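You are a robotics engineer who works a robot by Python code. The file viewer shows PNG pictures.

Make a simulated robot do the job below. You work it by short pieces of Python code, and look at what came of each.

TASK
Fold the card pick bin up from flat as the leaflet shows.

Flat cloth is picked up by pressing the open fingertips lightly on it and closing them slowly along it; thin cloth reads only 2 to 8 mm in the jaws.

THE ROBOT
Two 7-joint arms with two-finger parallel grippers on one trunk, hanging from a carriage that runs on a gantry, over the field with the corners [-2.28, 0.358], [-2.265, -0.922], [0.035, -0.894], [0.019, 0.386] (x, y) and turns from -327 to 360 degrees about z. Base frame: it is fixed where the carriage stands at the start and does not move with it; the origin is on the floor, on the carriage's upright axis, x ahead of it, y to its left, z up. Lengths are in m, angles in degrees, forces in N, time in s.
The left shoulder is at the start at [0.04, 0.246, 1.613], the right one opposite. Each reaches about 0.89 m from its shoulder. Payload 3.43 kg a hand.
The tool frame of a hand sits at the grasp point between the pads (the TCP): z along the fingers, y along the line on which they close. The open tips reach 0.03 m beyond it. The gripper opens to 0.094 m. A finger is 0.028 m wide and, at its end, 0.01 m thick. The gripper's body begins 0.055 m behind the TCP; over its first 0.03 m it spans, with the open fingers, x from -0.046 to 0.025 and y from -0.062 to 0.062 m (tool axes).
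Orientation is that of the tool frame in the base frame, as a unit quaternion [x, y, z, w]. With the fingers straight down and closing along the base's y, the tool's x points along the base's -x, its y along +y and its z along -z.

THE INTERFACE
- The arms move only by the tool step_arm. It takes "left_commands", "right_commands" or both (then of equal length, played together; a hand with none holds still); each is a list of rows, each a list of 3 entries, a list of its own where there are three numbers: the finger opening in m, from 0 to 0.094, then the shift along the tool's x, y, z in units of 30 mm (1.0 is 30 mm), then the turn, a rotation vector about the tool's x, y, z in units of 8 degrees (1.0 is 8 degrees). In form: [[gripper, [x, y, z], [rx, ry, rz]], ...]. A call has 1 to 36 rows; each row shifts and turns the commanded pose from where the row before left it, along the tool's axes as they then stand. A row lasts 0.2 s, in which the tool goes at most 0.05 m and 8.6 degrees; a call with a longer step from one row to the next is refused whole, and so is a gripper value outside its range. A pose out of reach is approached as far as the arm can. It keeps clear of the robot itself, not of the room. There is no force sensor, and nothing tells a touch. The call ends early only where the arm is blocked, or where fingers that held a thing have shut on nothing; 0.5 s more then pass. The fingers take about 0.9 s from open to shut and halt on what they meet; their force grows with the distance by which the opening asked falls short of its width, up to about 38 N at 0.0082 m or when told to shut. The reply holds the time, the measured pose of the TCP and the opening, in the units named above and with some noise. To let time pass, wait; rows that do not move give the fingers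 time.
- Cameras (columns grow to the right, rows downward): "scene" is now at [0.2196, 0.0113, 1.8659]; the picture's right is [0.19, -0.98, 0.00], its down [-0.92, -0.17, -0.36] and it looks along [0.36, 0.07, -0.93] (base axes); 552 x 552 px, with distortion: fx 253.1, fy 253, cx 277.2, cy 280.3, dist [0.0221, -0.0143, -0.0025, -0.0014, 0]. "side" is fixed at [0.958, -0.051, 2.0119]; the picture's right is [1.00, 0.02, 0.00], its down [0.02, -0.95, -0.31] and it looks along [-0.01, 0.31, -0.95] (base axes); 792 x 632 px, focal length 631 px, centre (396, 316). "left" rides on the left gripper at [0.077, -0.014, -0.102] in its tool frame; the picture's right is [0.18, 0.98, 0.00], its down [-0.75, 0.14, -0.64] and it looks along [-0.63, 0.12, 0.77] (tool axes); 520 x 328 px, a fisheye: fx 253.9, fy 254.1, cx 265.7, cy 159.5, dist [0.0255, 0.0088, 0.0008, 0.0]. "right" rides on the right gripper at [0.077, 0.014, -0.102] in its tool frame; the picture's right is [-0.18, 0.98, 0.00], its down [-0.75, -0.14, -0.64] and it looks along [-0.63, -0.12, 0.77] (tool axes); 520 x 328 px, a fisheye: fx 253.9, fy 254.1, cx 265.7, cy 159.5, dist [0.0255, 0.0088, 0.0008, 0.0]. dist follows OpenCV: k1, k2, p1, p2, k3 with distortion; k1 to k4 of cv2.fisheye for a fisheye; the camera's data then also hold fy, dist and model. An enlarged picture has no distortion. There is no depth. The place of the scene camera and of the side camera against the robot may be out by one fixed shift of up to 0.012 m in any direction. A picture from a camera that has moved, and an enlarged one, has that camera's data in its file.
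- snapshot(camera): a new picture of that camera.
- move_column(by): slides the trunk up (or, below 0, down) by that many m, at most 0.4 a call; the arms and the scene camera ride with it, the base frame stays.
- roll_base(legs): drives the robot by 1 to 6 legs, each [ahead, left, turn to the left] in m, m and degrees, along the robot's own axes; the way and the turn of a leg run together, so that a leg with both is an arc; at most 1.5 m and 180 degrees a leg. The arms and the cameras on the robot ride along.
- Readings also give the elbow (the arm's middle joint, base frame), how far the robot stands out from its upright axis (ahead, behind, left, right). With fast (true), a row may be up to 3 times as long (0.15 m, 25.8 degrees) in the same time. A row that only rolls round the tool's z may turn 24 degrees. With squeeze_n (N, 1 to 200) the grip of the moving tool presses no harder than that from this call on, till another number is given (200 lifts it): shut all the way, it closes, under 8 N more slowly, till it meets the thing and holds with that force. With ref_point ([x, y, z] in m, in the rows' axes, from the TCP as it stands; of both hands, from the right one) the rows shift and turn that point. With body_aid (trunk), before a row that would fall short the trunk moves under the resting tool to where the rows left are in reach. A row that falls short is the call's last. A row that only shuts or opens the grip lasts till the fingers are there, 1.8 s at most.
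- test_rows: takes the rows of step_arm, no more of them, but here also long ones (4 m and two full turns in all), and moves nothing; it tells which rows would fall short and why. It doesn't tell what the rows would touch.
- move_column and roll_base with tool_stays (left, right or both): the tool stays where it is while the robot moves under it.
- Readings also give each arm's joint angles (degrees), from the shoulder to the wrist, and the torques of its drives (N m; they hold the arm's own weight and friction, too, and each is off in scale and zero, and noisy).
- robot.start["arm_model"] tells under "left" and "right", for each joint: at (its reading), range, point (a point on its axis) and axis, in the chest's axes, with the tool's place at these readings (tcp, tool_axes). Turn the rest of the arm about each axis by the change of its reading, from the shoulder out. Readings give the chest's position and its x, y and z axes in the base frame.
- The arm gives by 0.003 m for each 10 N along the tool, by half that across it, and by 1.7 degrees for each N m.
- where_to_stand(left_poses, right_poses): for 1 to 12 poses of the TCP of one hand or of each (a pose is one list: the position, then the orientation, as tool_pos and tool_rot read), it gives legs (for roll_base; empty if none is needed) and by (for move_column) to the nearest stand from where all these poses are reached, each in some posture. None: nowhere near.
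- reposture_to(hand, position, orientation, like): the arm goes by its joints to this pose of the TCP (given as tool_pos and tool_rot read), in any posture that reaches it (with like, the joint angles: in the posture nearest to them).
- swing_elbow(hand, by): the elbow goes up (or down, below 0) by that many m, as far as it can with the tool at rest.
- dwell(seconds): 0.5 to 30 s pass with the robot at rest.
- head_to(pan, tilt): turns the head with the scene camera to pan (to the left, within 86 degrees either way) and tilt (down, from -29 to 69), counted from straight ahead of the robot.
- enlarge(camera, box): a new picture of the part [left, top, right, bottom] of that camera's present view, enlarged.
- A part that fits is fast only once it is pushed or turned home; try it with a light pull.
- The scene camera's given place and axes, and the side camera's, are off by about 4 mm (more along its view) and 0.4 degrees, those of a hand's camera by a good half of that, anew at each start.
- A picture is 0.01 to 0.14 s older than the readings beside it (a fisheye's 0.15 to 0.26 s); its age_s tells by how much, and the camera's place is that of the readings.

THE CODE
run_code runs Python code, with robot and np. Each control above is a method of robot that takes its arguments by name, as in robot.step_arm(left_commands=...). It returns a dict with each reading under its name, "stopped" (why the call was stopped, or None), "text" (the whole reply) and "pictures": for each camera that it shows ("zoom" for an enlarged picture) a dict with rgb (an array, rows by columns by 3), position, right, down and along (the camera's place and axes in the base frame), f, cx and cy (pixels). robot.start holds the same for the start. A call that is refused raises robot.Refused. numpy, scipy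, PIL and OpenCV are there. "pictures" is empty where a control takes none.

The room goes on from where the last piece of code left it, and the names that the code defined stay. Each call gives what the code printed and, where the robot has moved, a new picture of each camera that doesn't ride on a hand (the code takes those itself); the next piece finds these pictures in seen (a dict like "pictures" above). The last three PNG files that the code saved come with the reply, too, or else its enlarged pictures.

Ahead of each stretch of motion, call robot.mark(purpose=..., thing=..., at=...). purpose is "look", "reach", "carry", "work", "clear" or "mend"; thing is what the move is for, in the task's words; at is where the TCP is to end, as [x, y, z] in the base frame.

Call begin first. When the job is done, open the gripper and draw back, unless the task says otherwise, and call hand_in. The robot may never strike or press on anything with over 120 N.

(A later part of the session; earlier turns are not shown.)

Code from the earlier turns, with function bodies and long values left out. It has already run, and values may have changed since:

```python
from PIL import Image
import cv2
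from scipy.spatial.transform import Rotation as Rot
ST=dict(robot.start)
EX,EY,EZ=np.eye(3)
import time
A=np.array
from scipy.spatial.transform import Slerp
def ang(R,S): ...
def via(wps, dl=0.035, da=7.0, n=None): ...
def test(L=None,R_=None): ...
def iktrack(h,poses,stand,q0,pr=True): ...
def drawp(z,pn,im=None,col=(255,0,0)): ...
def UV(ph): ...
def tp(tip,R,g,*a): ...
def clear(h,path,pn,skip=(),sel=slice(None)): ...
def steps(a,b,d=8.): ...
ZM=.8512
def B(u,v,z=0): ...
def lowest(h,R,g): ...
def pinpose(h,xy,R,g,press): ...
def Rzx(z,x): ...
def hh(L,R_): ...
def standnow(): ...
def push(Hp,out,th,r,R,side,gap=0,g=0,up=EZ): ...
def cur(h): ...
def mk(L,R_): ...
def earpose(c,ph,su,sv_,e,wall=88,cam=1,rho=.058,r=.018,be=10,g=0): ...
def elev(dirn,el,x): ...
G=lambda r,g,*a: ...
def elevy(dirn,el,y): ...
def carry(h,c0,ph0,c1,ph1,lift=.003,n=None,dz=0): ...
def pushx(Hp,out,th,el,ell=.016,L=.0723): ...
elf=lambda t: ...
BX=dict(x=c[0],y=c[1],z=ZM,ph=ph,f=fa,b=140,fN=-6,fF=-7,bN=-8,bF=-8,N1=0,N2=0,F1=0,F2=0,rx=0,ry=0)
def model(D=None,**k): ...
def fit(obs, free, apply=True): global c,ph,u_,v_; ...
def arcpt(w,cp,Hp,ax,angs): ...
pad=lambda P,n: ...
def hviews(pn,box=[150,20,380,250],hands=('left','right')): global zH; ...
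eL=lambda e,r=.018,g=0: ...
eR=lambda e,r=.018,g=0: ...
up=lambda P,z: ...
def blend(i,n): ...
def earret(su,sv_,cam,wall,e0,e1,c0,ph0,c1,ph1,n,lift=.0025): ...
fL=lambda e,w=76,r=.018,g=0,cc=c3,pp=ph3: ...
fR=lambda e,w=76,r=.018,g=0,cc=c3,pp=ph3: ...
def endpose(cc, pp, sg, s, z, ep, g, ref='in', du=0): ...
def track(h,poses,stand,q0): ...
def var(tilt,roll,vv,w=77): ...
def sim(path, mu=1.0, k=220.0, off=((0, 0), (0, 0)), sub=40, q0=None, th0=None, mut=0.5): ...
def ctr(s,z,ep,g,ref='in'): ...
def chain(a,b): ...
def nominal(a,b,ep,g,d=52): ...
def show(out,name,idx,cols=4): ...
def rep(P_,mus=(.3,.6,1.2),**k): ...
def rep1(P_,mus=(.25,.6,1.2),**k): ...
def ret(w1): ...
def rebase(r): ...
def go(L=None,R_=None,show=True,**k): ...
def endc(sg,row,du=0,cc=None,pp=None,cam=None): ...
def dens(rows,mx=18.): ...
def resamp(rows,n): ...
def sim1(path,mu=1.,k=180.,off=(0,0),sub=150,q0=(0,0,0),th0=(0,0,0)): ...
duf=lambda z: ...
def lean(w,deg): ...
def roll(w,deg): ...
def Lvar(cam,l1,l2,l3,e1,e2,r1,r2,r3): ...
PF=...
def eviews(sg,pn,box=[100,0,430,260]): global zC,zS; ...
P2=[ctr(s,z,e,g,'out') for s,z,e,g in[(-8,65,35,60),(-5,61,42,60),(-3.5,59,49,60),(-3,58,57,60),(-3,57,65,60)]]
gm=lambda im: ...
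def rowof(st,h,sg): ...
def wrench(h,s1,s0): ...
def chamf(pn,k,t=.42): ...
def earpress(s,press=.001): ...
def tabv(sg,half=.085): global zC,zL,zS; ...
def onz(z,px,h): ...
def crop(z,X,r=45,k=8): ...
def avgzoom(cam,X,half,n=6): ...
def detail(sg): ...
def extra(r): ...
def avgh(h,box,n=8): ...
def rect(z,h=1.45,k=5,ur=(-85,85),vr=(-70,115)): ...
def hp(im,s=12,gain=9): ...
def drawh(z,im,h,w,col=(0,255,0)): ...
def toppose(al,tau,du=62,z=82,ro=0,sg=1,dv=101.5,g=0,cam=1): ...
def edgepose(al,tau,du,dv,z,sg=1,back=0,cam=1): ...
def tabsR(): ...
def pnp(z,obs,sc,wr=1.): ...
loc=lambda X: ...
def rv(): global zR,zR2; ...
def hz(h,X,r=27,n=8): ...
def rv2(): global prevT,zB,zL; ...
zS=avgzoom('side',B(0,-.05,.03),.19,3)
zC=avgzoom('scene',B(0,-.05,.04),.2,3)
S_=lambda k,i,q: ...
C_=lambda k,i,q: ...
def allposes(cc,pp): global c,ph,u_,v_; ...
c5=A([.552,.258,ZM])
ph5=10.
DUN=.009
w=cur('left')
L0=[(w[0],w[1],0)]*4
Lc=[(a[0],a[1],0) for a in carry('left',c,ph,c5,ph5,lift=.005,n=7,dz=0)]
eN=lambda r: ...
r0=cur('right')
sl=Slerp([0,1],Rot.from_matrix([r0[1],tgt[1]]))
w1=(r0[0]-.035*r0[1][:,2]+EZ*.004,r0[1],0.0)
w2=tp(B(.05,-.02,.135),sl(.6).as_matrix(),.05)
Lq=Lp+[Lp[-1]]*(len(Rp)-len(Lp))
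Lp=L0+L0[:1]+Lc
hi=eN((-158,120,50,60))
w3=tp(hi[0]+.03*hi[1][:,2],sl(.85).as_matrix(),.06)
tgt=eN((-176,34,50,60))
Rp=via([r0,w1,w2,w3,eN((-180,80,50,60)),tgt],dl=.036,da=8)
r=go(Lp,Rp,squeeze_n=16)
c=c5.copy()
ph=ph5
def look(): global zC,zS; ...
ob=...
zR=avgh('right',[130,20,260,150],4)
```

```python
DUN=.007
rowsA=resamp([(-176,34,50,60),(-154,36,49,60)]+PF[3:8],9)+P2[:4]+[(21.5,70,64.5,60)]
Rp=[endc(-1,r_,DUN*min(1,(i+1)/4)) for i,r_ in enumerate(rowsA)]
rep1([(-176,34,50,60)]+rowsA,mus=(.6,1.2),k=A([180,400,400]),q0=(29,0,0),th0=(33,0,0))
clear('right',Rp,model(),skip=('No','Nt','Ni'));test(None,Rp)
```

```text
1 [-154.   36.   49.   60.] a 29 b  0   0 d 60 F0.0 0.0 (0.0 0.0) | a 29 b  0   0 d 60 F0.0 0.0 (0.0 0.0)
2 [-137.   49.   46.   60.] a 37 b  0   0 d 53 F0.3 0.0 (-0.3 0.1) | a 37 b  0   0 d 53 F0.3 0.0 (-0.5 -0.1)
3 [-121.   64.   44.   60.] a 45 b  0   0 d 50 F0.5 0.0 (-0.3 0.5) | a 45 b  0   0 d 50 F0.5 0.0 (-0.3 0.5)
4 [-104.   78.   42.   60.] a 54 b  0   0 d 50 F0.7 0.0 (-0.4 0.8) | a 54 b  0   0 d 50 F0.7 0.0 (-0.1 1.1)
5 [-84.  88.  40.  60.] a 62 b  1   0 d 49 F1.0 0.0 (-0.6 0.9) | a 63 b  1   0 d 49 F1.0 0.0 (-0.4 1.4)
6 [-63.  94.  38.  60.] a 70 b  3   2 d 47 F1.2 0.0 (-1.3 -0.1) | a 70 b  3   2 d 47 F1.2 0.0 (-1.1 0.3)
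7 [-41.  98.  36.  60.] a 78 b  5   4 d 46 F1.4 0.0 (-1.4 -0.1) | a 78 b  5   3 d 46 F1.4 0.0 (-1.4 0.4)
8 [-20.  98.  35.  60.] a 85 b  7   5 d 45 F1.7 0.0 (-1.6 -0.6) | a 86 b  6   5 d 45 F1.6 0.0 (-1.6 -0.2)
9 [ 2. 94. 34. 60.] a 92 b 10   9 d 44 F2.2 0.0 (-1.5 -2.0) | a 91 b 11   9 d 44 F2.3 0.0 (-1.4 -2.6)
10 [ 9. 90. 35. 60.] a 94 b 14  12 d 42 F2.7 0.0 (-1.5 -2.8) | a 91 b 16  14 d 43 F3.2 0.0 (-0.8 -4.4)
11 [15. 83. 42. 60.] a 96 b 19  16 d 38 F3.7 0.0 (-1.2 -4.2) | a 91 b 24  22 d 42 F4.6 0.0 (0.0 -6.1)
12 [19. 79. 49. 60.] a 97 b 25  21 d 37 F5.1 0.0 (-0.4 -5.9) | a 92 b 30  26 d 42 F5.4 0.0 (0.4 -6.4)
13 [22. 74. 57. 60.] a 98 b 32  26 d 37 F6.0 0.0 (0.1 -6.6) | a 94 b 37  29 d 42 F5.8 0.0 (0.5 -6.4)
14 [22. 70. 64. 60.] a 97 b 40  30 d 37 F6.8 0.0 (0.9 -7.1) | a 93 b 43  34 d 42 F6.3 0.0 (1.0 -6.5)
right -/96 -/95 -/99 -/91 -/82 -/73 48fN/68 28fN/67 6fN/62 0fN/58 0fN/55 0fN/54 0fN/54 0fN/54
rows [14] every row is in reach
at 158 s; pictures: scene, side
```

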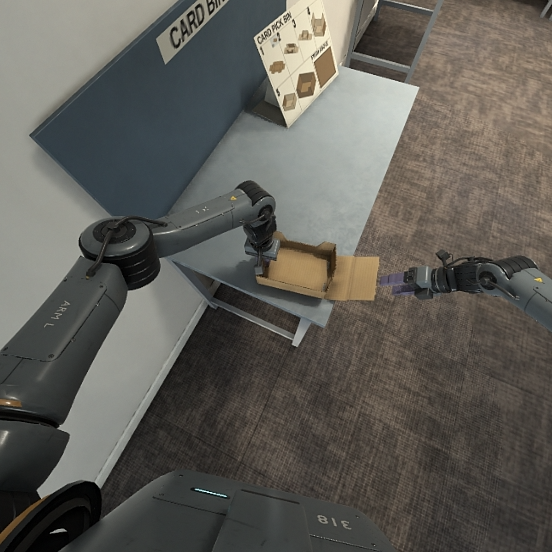

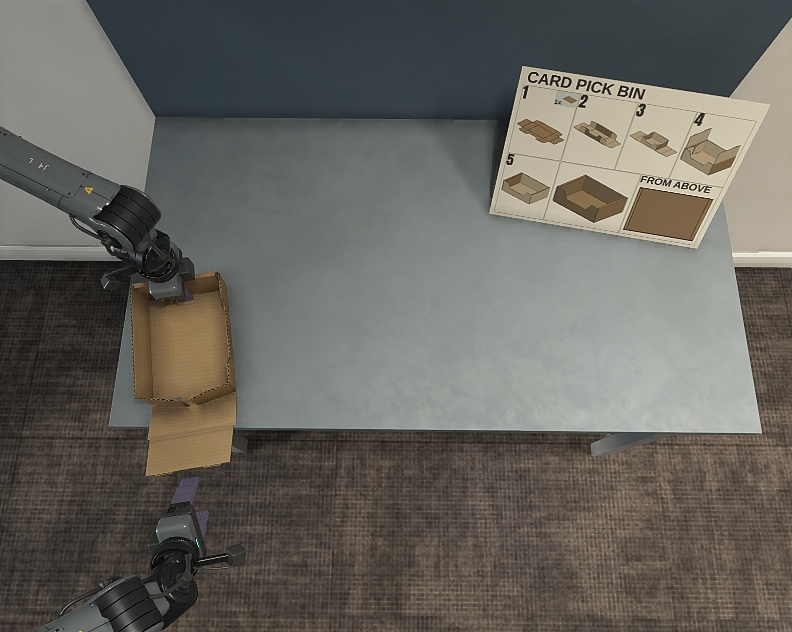

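```python
robot.mark(purpose='work',thing='near end wall of the card pick bin: raise it and roll the inner wall over',at=[float(x) for x in Rp[-1][0]])
r=go(None,Rp,squeeze_n=200);extra(r)
print(rowof(ST,'right',-1))
BX.update(N1=91,N2=78,fN=92,bN=92)
eviews(-1,model())
```

```text
t 161.2 base [0.0156, 0.0993, 14.7] chest [0.021, 0.101, 1.3689]
left [0.5348, 0.3633, 0.8845] g 0.0136 q [70.7, 12.7, -97.0, 53.2, -69.6, -8.3, 126.2] tq [15.29, -2.08, 8.95, 0.68, 0.06, 0.31, 0.0] el [0.2916, 0.4721, 1.2517]
right [0.5837, 0.1648, 0.9492] g 0.0605 q [81.3, 26.0, -109.0, 75.4, -44.8, 12.9, -33.7] tq [22.05, 1.04, 7.83, -1.13, 0.57, 0.06, 0.13] el [0.4546, -0.1674, 1.3084]
 err left [0.7 0.7 1.8] mm [-0.1 -0.1  0.1]
 err right [1.5 1.8 0.9] mm [ 0.4  0.1 -0.2]
['time: 161.2']
(array([23.1679, 71.0116, 64.1074, 60.5   ]), np.float64(8.8947964103004))
at 161 s; pictures: scene, side, a.png, b.png, c.png
```

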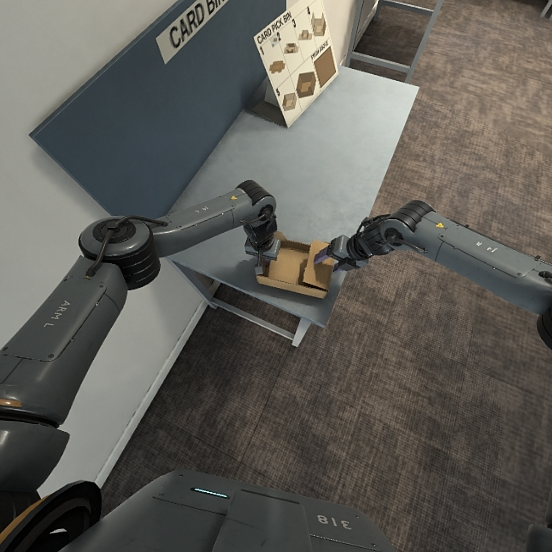

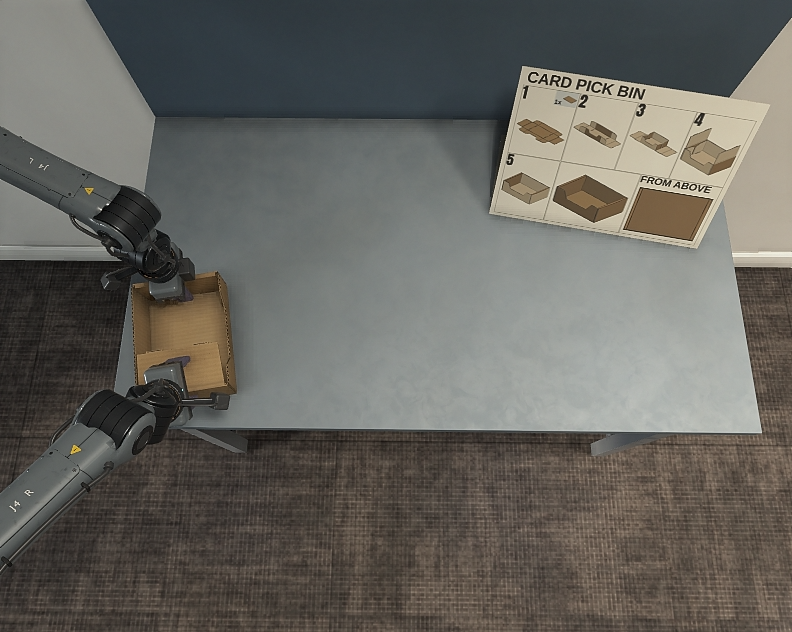

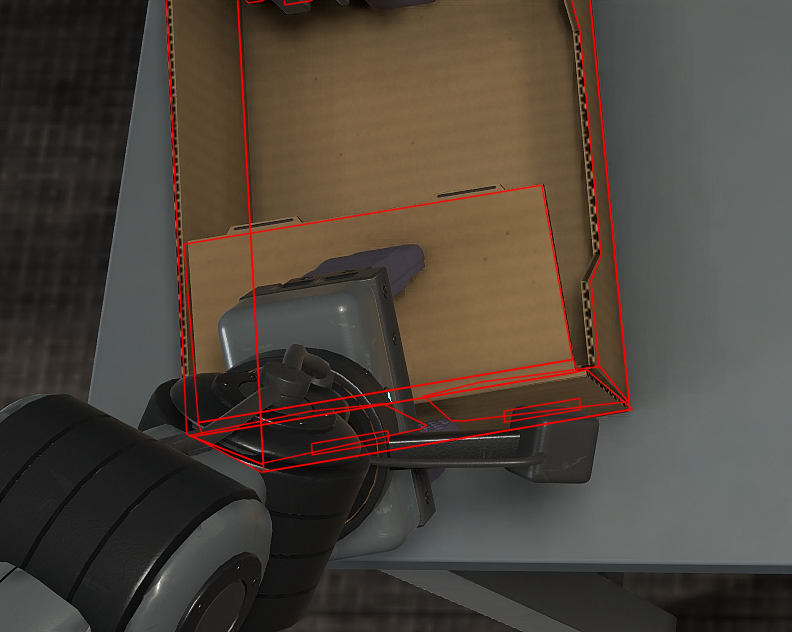

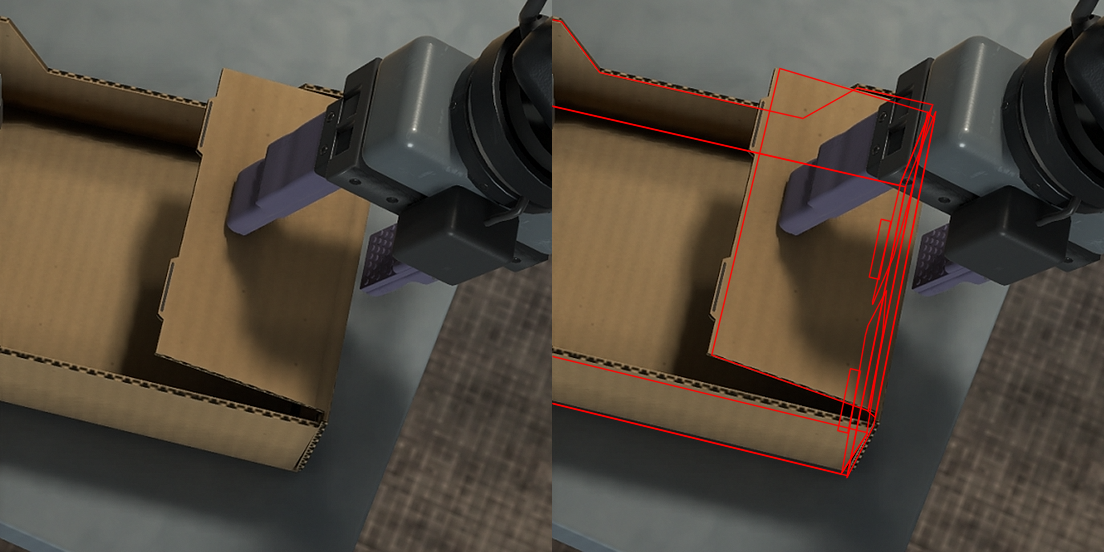

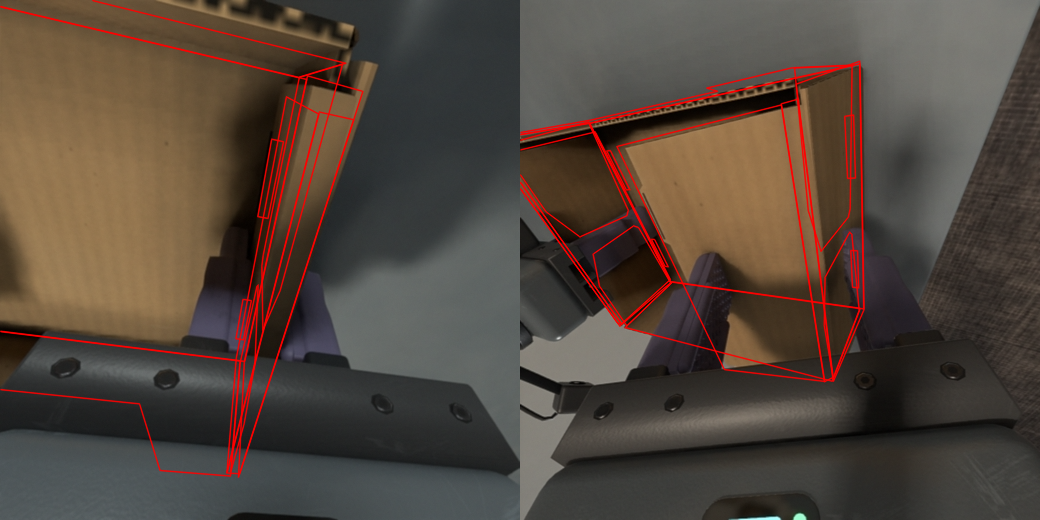

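```python
rows=[ctr(48,73,71,57),ctr(47,64,77,54),ctr(45,54,83,51),ctr(41.5,44,88,47),ctr(37,34,90,42),ctr(31,25,90,36),ctr(25,17,90,30),ctr(19,10,90,24)]
gl=[r_[3] for r_ in rows];gl=[(a+b)/2 for a,b in zip(gl,gl[1:]+gl[-1:])]
Rp=[endc(-1,(*r_[:3],g_),DUN) for r_,g_ in zip(rows,gl)]
s0=dict(ST)
robot.mark(purpose='work',thing='near inner wall of the card pick bin',at=[float(x) for x in Rp[-1][0]])
r=go(None,Rp,squeeze_n=30);extra(r)
print(rowof(ST,'right',-1));wrench('right',ST,s0)
BX.update(N1=90,N2=169,fN=90,bN=90)
eviews(-1,model())
```

```text
t 163.3 base [0.0156, 0.0993, 14.7] chest [0.0203, 0.099, 1.3703]
left [0.533, 0.3634, 0.8842] g 0.0136 q [70.5, 12.7, -97.1, 53.0, -69.3, -8.2, 126.0] tq [15.99, -2.07, 9.46, 0.5, 0.26, 0.07, -0.02] el [0.2916, 0.4721, 1.2517]
right [0.5844, 0.1663, 0.9038] g 0.0278 q [82.3, 6.3, -119.6, 59.0, -58.5, 8.8, -29.1] tq [11.17, 1.7, -0.09, -2.96, -0.16, -1.35, 0.1] el [0.4466, -0.0513, 1.3058]
 err left [-1.1  0.8  1.5] mm [-0.2 -0.1  0.1]
 err right [ 1.9  4.9 12.6] mm [1.3 0.  0. ]
['time: 163.3']
(array([12.0573, 22.6073, 88.7559, 27.8   ]), np.float64(9.942110937419788))
push u,v,z 4.7 -2.2 -26.0 [1.6091]
push u,v,z 4.2 -5.9 -24.8 [3.1269]
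at 163 s; pictures: scene, side, a.png, b.png, c.png
```

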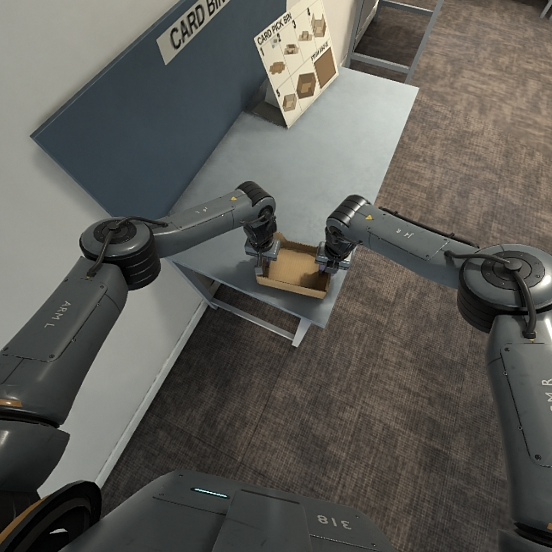

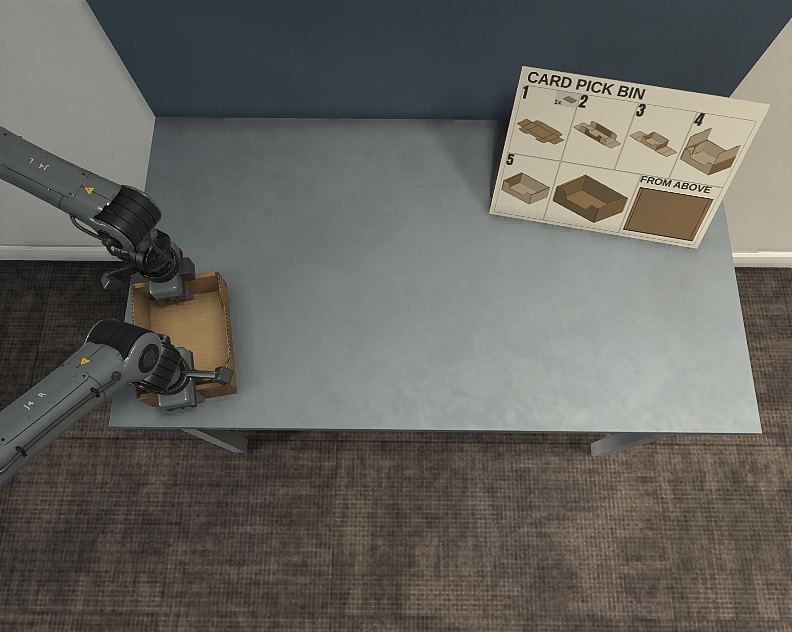

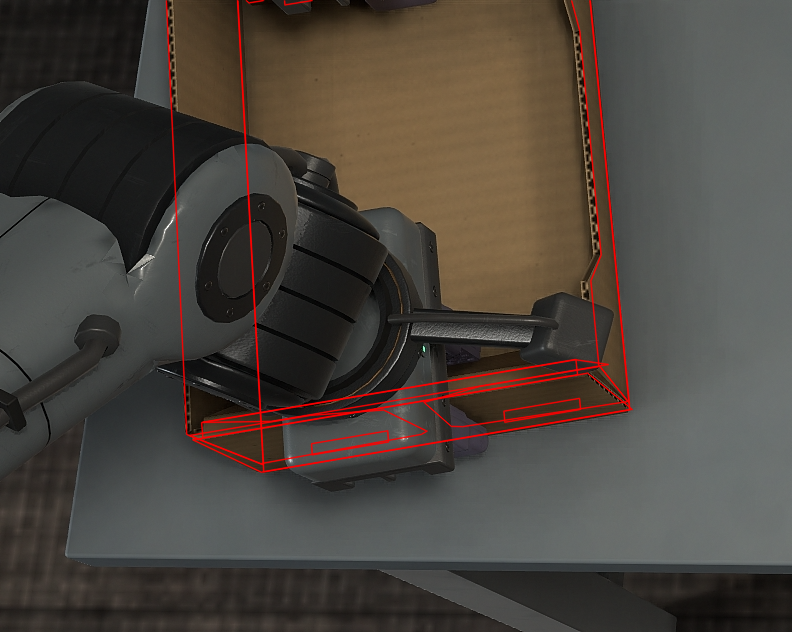

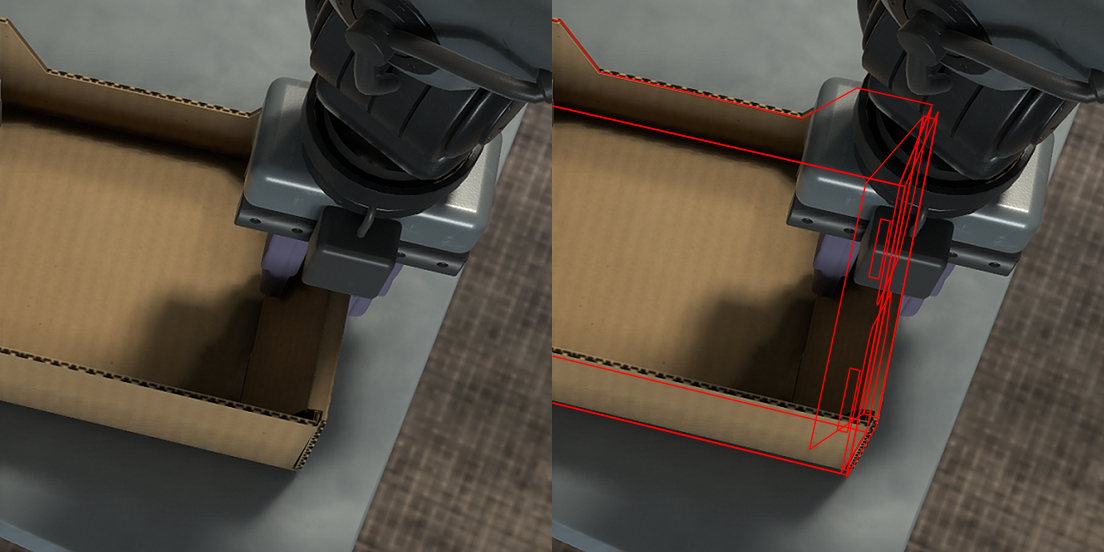

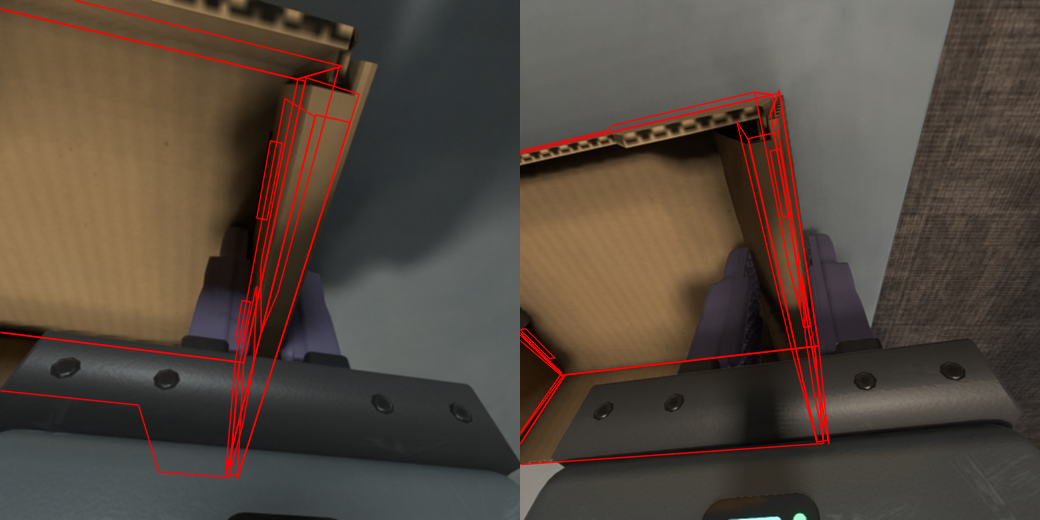

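```python
zR=avgh('right',[190,35,300,135],6);Image.fromarray(cv2.resize(gm(gm(zR['rgb'])),None,fx=2.3,fy=2.3,interpolation=cv2.INTER_CUBIC)).save('a.png')
zC=avgzoom('scene',B(-.03,-.09,.03),.085,6);Image.fromarray(cv2.resize(gm(gm(zC['rgb'])),None,fx=2,fy=2,interpolation=cv2.INTER_CUBIC)).save('b.png')
zL=avgh('left',[0,20,130,170],6);Image.fromarray(cv2.resize(gm(gm(zL['rgb'])),None,fx=2,fy=2,interpolation=cv2.INTER_CUBIC)).save('c.png')
```

```text
at 163 s; pictures: a.png, b.png, c.png
```

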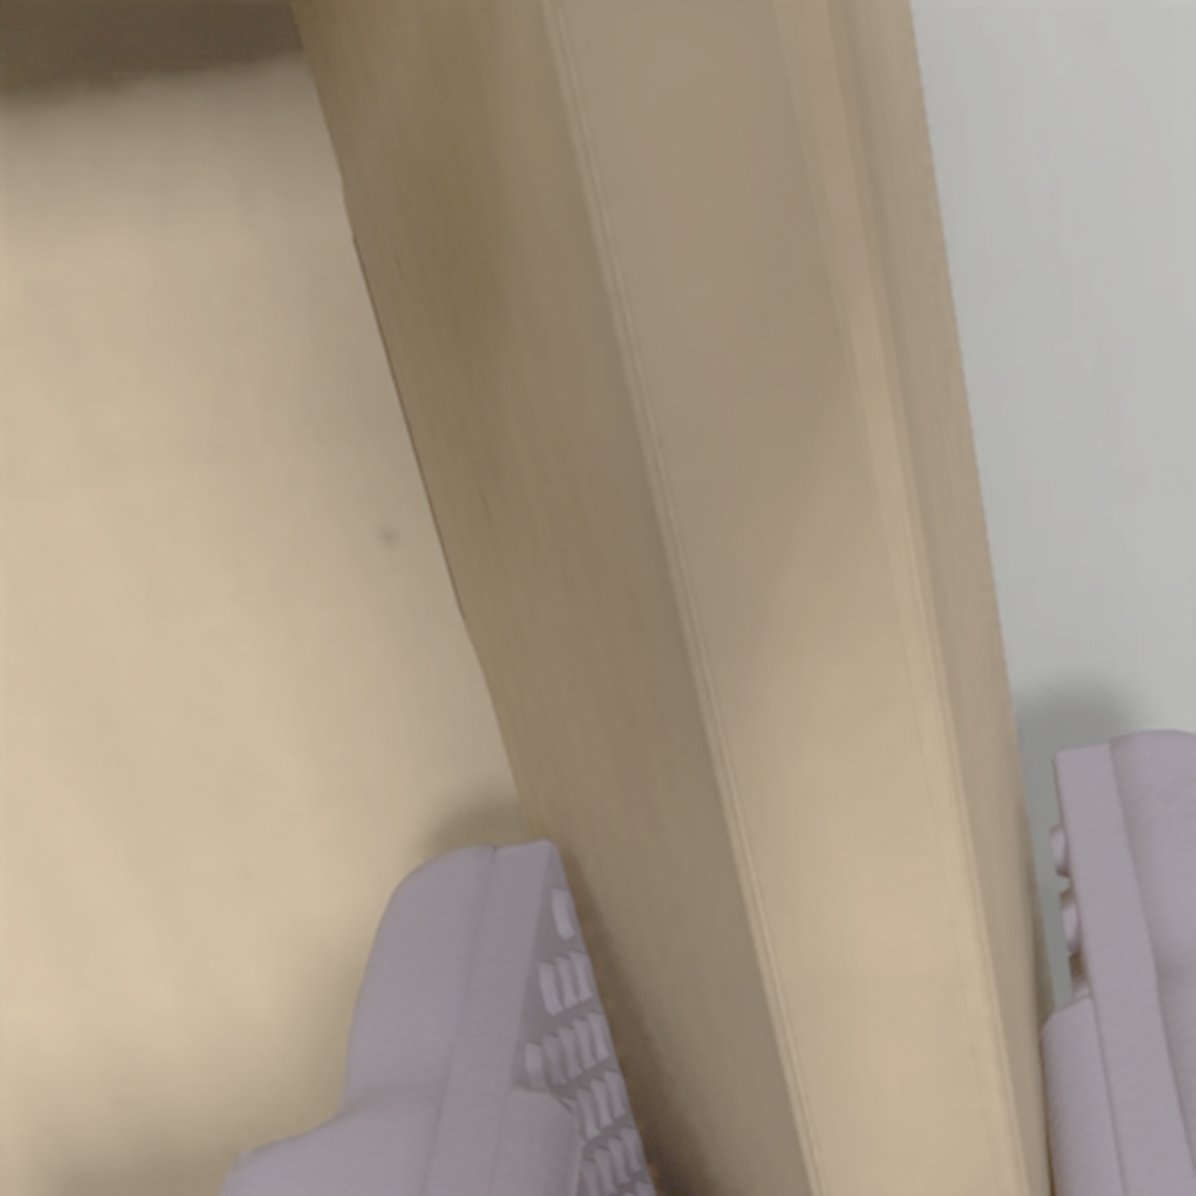

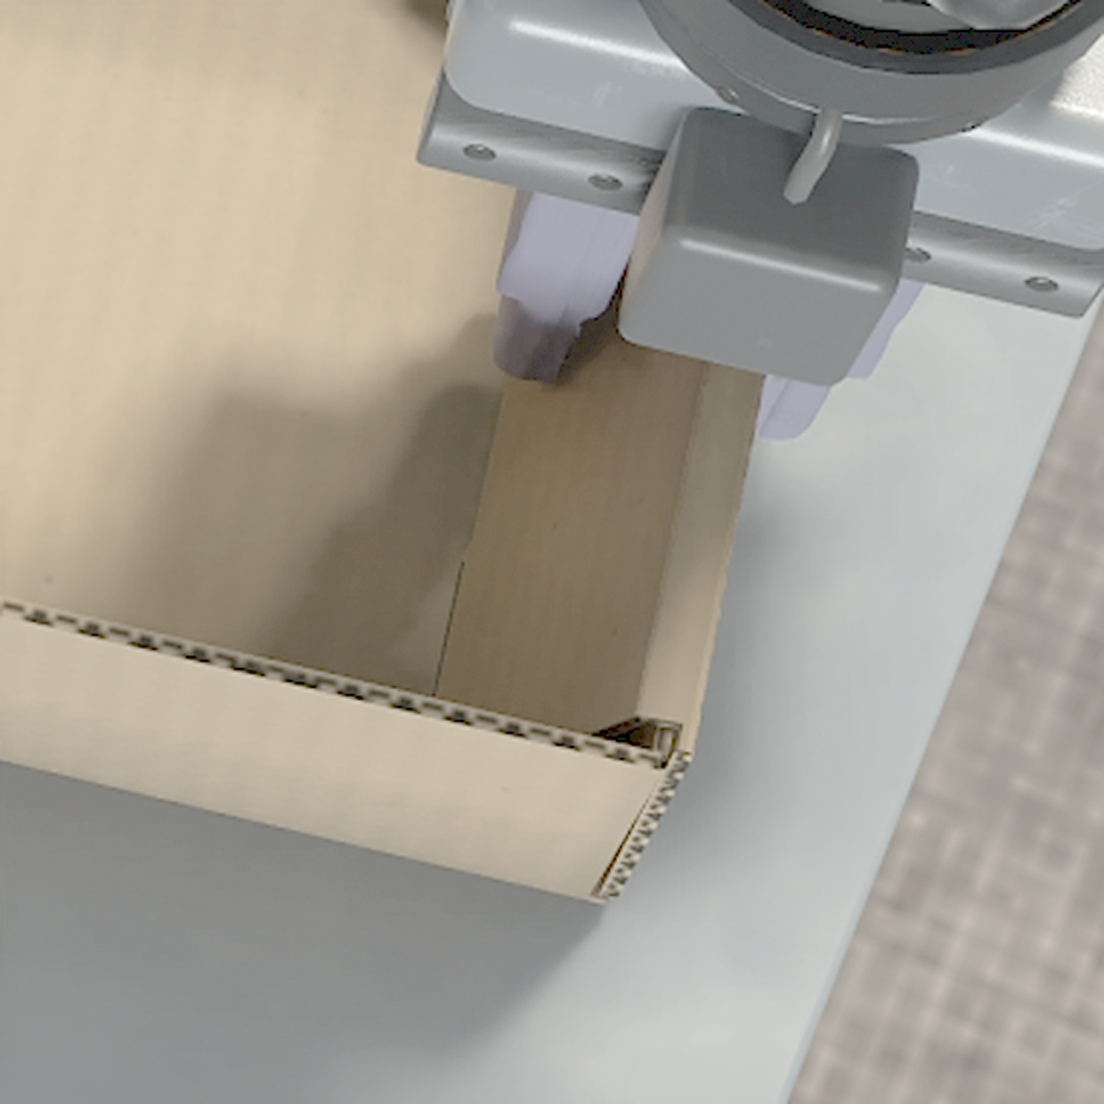

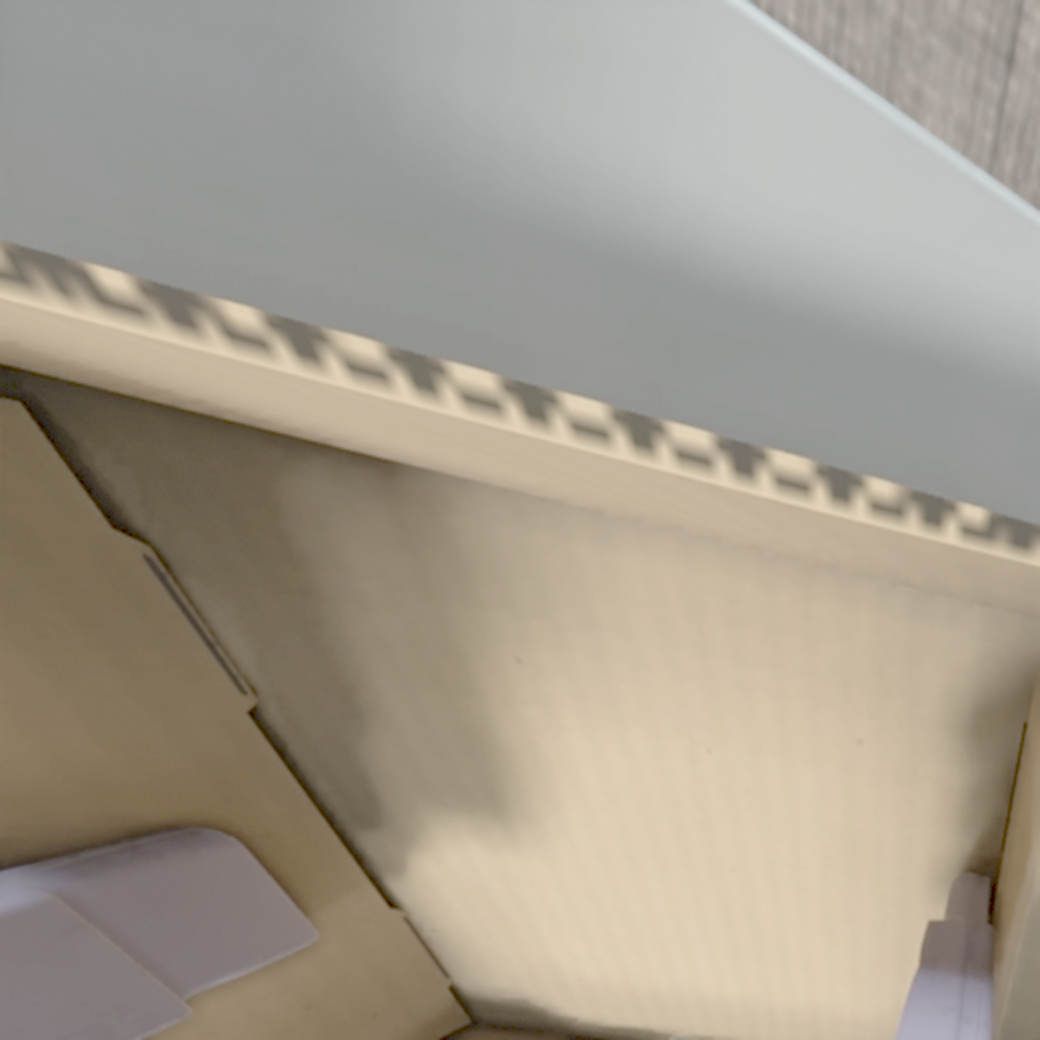

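```python
rows=[(11,19,90,37),(13,17,90,37),(14,11,90,37),(14,5.5,90,37),(12,5.5,90,27),(9,5.5,90,19),(6,5.5,90,12),(3.3,5.5,90,0),(3.3,5.5,90,0),(3.3,5.5,90,0)]
Rp=[endc(-1,r_,DUN) for r_ in rows]
robot.mark(purpose='work',thing='near inner wall of the card pick bin: press it against the ears',at=[float(x) for x in Rp[-1][0]])
r=go(None,Rp,squeeze_n=34);extra(r)
print(rowof(ST,'right',-1));wrench('right',ST,s0)
BX.update(N1=90,N2=180)
def nv():
    global zR,zC,zL
    zR=avgh('right',[170,0,310,130],6);Image.fromarray(cv2.resize(gm(gm(zR['rgb'])),None,fx=2.3,fy=2.3,interpolation=cv2.INTER_CUBIC)).save('a.png')
    zC=avgzoom('scene',B(-.03,-.09,.03),.085,6);Image.fromarray(cv2.resize(gm(gm(zC['rgb'])),None,fx=2,fy=2,interpolation=cv2.INTER_CUBIC)).save('b.png')
    zL=avgh('left',[0,40,90,170],6);Image.fromarray(cv2.resize(gm(gm(zL['rgb'])),None,fx=2,fy=2,interpolation=cv2.INTER_CUBIC)).save('c.png')
time.sleep(1.5);nv()
```

```text
t 165.4 base [0.0156, 0.0993, 14.7] chest [0.0202, 0.0987, 1.3701]
left [0.5338, 0.3615, 0.883] g 0.0136 q [70.6, 12.7, -97.1, 53.0, -69.3, -8.2, 126.0] tq [15.89, -2.19, 8.71, -0.35, -0.16, 0.04, 0.01] el [0.2902, 0.4693, 1.2521]
right [0.5857, 0.1597, 0.8921] g 0.0156 q [81.0, 6.2, -120.2, 57.7, -57.8, 8.6, -29.9] tq [18.53, 0.46, 3.6, -2.05, -0.37, -0.24, 0.14] el [0.4447, -0.0544, 1.3001]
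 err left [-0.3 -1.1  0.3] mm [-0.2 -0.1  0.1]
 err right [2.5 1.9 5.4] mm [0.9 0.2 0.1]
['time: 165.4']
(array([ 5.1628, 10.9039, 89.0763, 15.6   ]), np.float64(9.820040736544211))
push u,v,z 0.1 -2.7 -8.2 [1.7548]
push u,v,z -0.1 -3.8 -7.6 [2.1069]
at 166 s; pictures: scene, side, a.png, b.png, c.png
```

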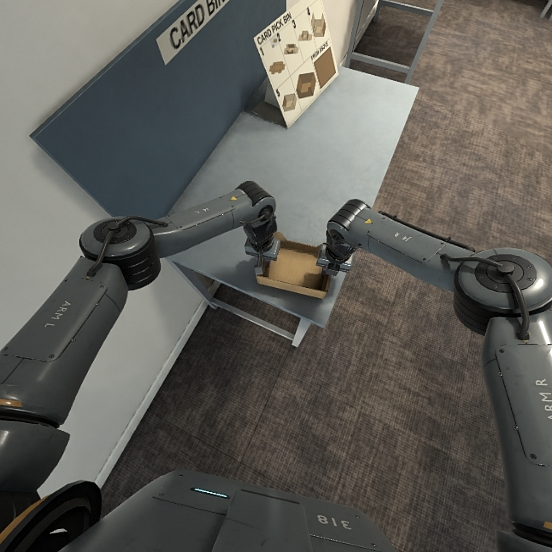

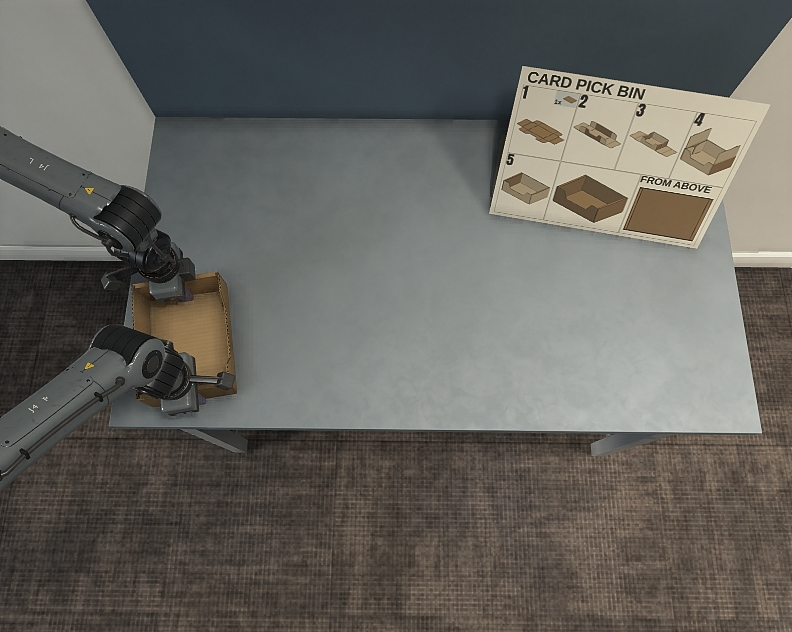

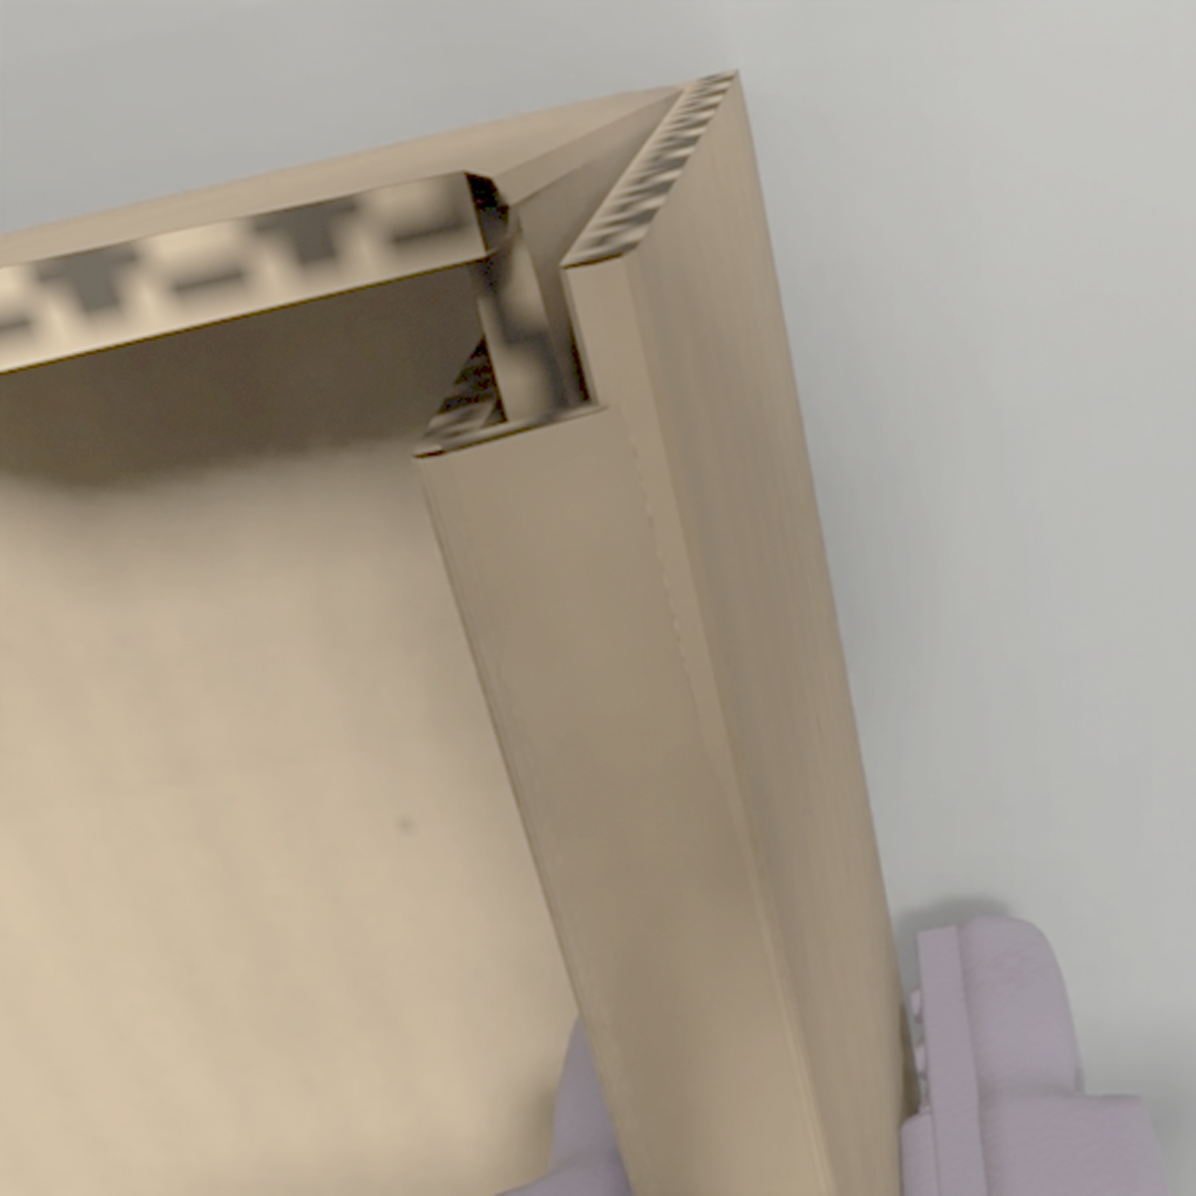

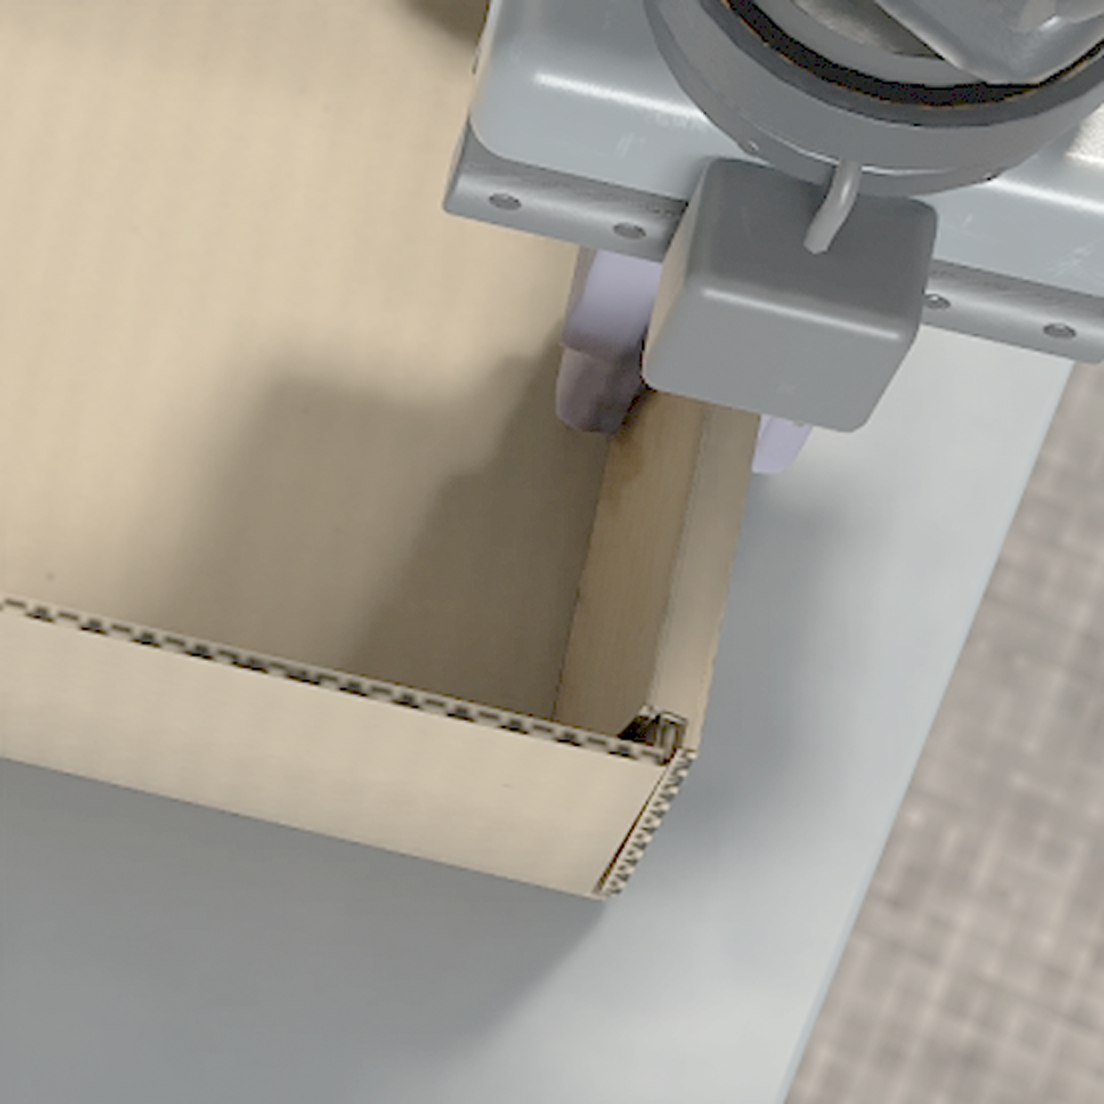

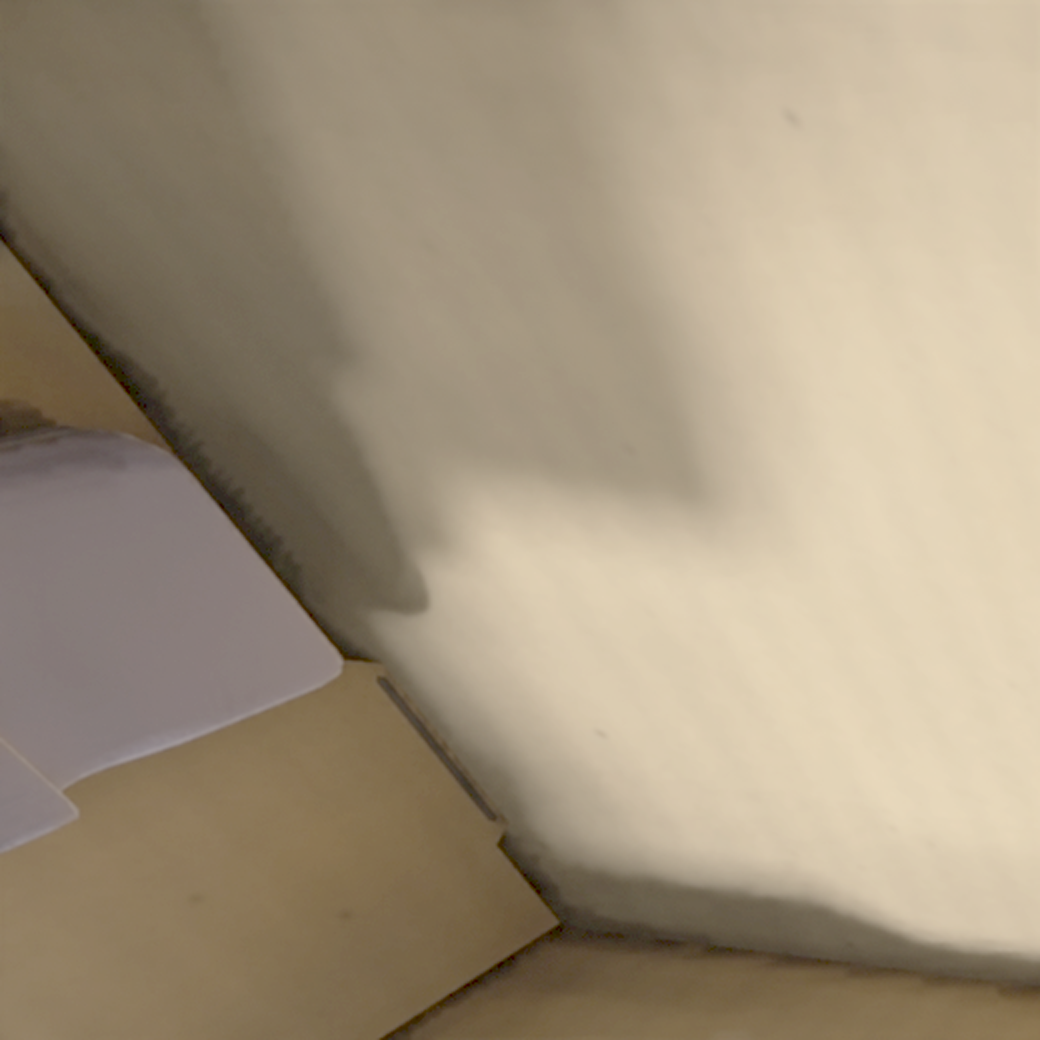

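```python
rr=robot.snapshot(camera='right');print(rr.get('right_gripper_width'),rr.get('right_tool_pos'))
rows=[(4.5,8,90,19.5),(4.5,8,90,19.5),(4.5,8,90,19.5),(3.4,8,90,19.5),(3.4,8,90,0)]
Rp=[endc(-1,r_,DUN+.001) for r_ in rows]
robot.mark(purpose='work',thing='near inner wall of the card pick bin: press it against the ears',at=[float(x) for x in Rp[-1][0]])
r=go(None,Rp,squeeze_n=200);extra(r)
print(rowof(ST,'right',-1));wrench('right',ST,s0)
time.sleep(1.5);nv()
rr=robot.snapshot(camera='right');print(rr.get('right_gripper_width'),rr.get('right_tool_pos'))
```

```text
None None
t 167.1 base [0.0156, 0.0993, 14.7] chest [0.0199, 0.0996, 1.3689]
left [0.533, 0.3626, 0.8849] g 0.0136 q [70.6, 12.7, -97.1, 53.0, -69.5, -8.2, 126.0] tq [14.73, -1.95, 9.21, 0.46, 0.08, 0.29, -0.03] el [0.2902, 0.4732, 1.2531]
right [0.5838, 0.1574, 0.8897] g 0.0129 q [80.8, 5.5, -120.6, 56.8, -58.4, 8.7, -30.0] tq [24.05, -1.21, 6.81, -2.58, 0.15, 0.11, 0.11] el [0.4447, -0.0486, 1.3001]
 err left [-1.1  0.   2.2] mm [-0.2 -0.1  0.1]
 err right [-0.3 -0.7  0.5] mm [0.1 0.  0. ]
['time: 167.1']
(array([ 2.8443,  8.5001, 89.8859, 12.9   ]), np.float64(7.535565793169626))
push u,v,z -0.2 -1.4 2.9 [2.3297]
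push u,v,z -0.2 -1.0 3.2 [2.2144]
None None
at 167 s; pictures: scene, side, a.png, b.png, c.png
```

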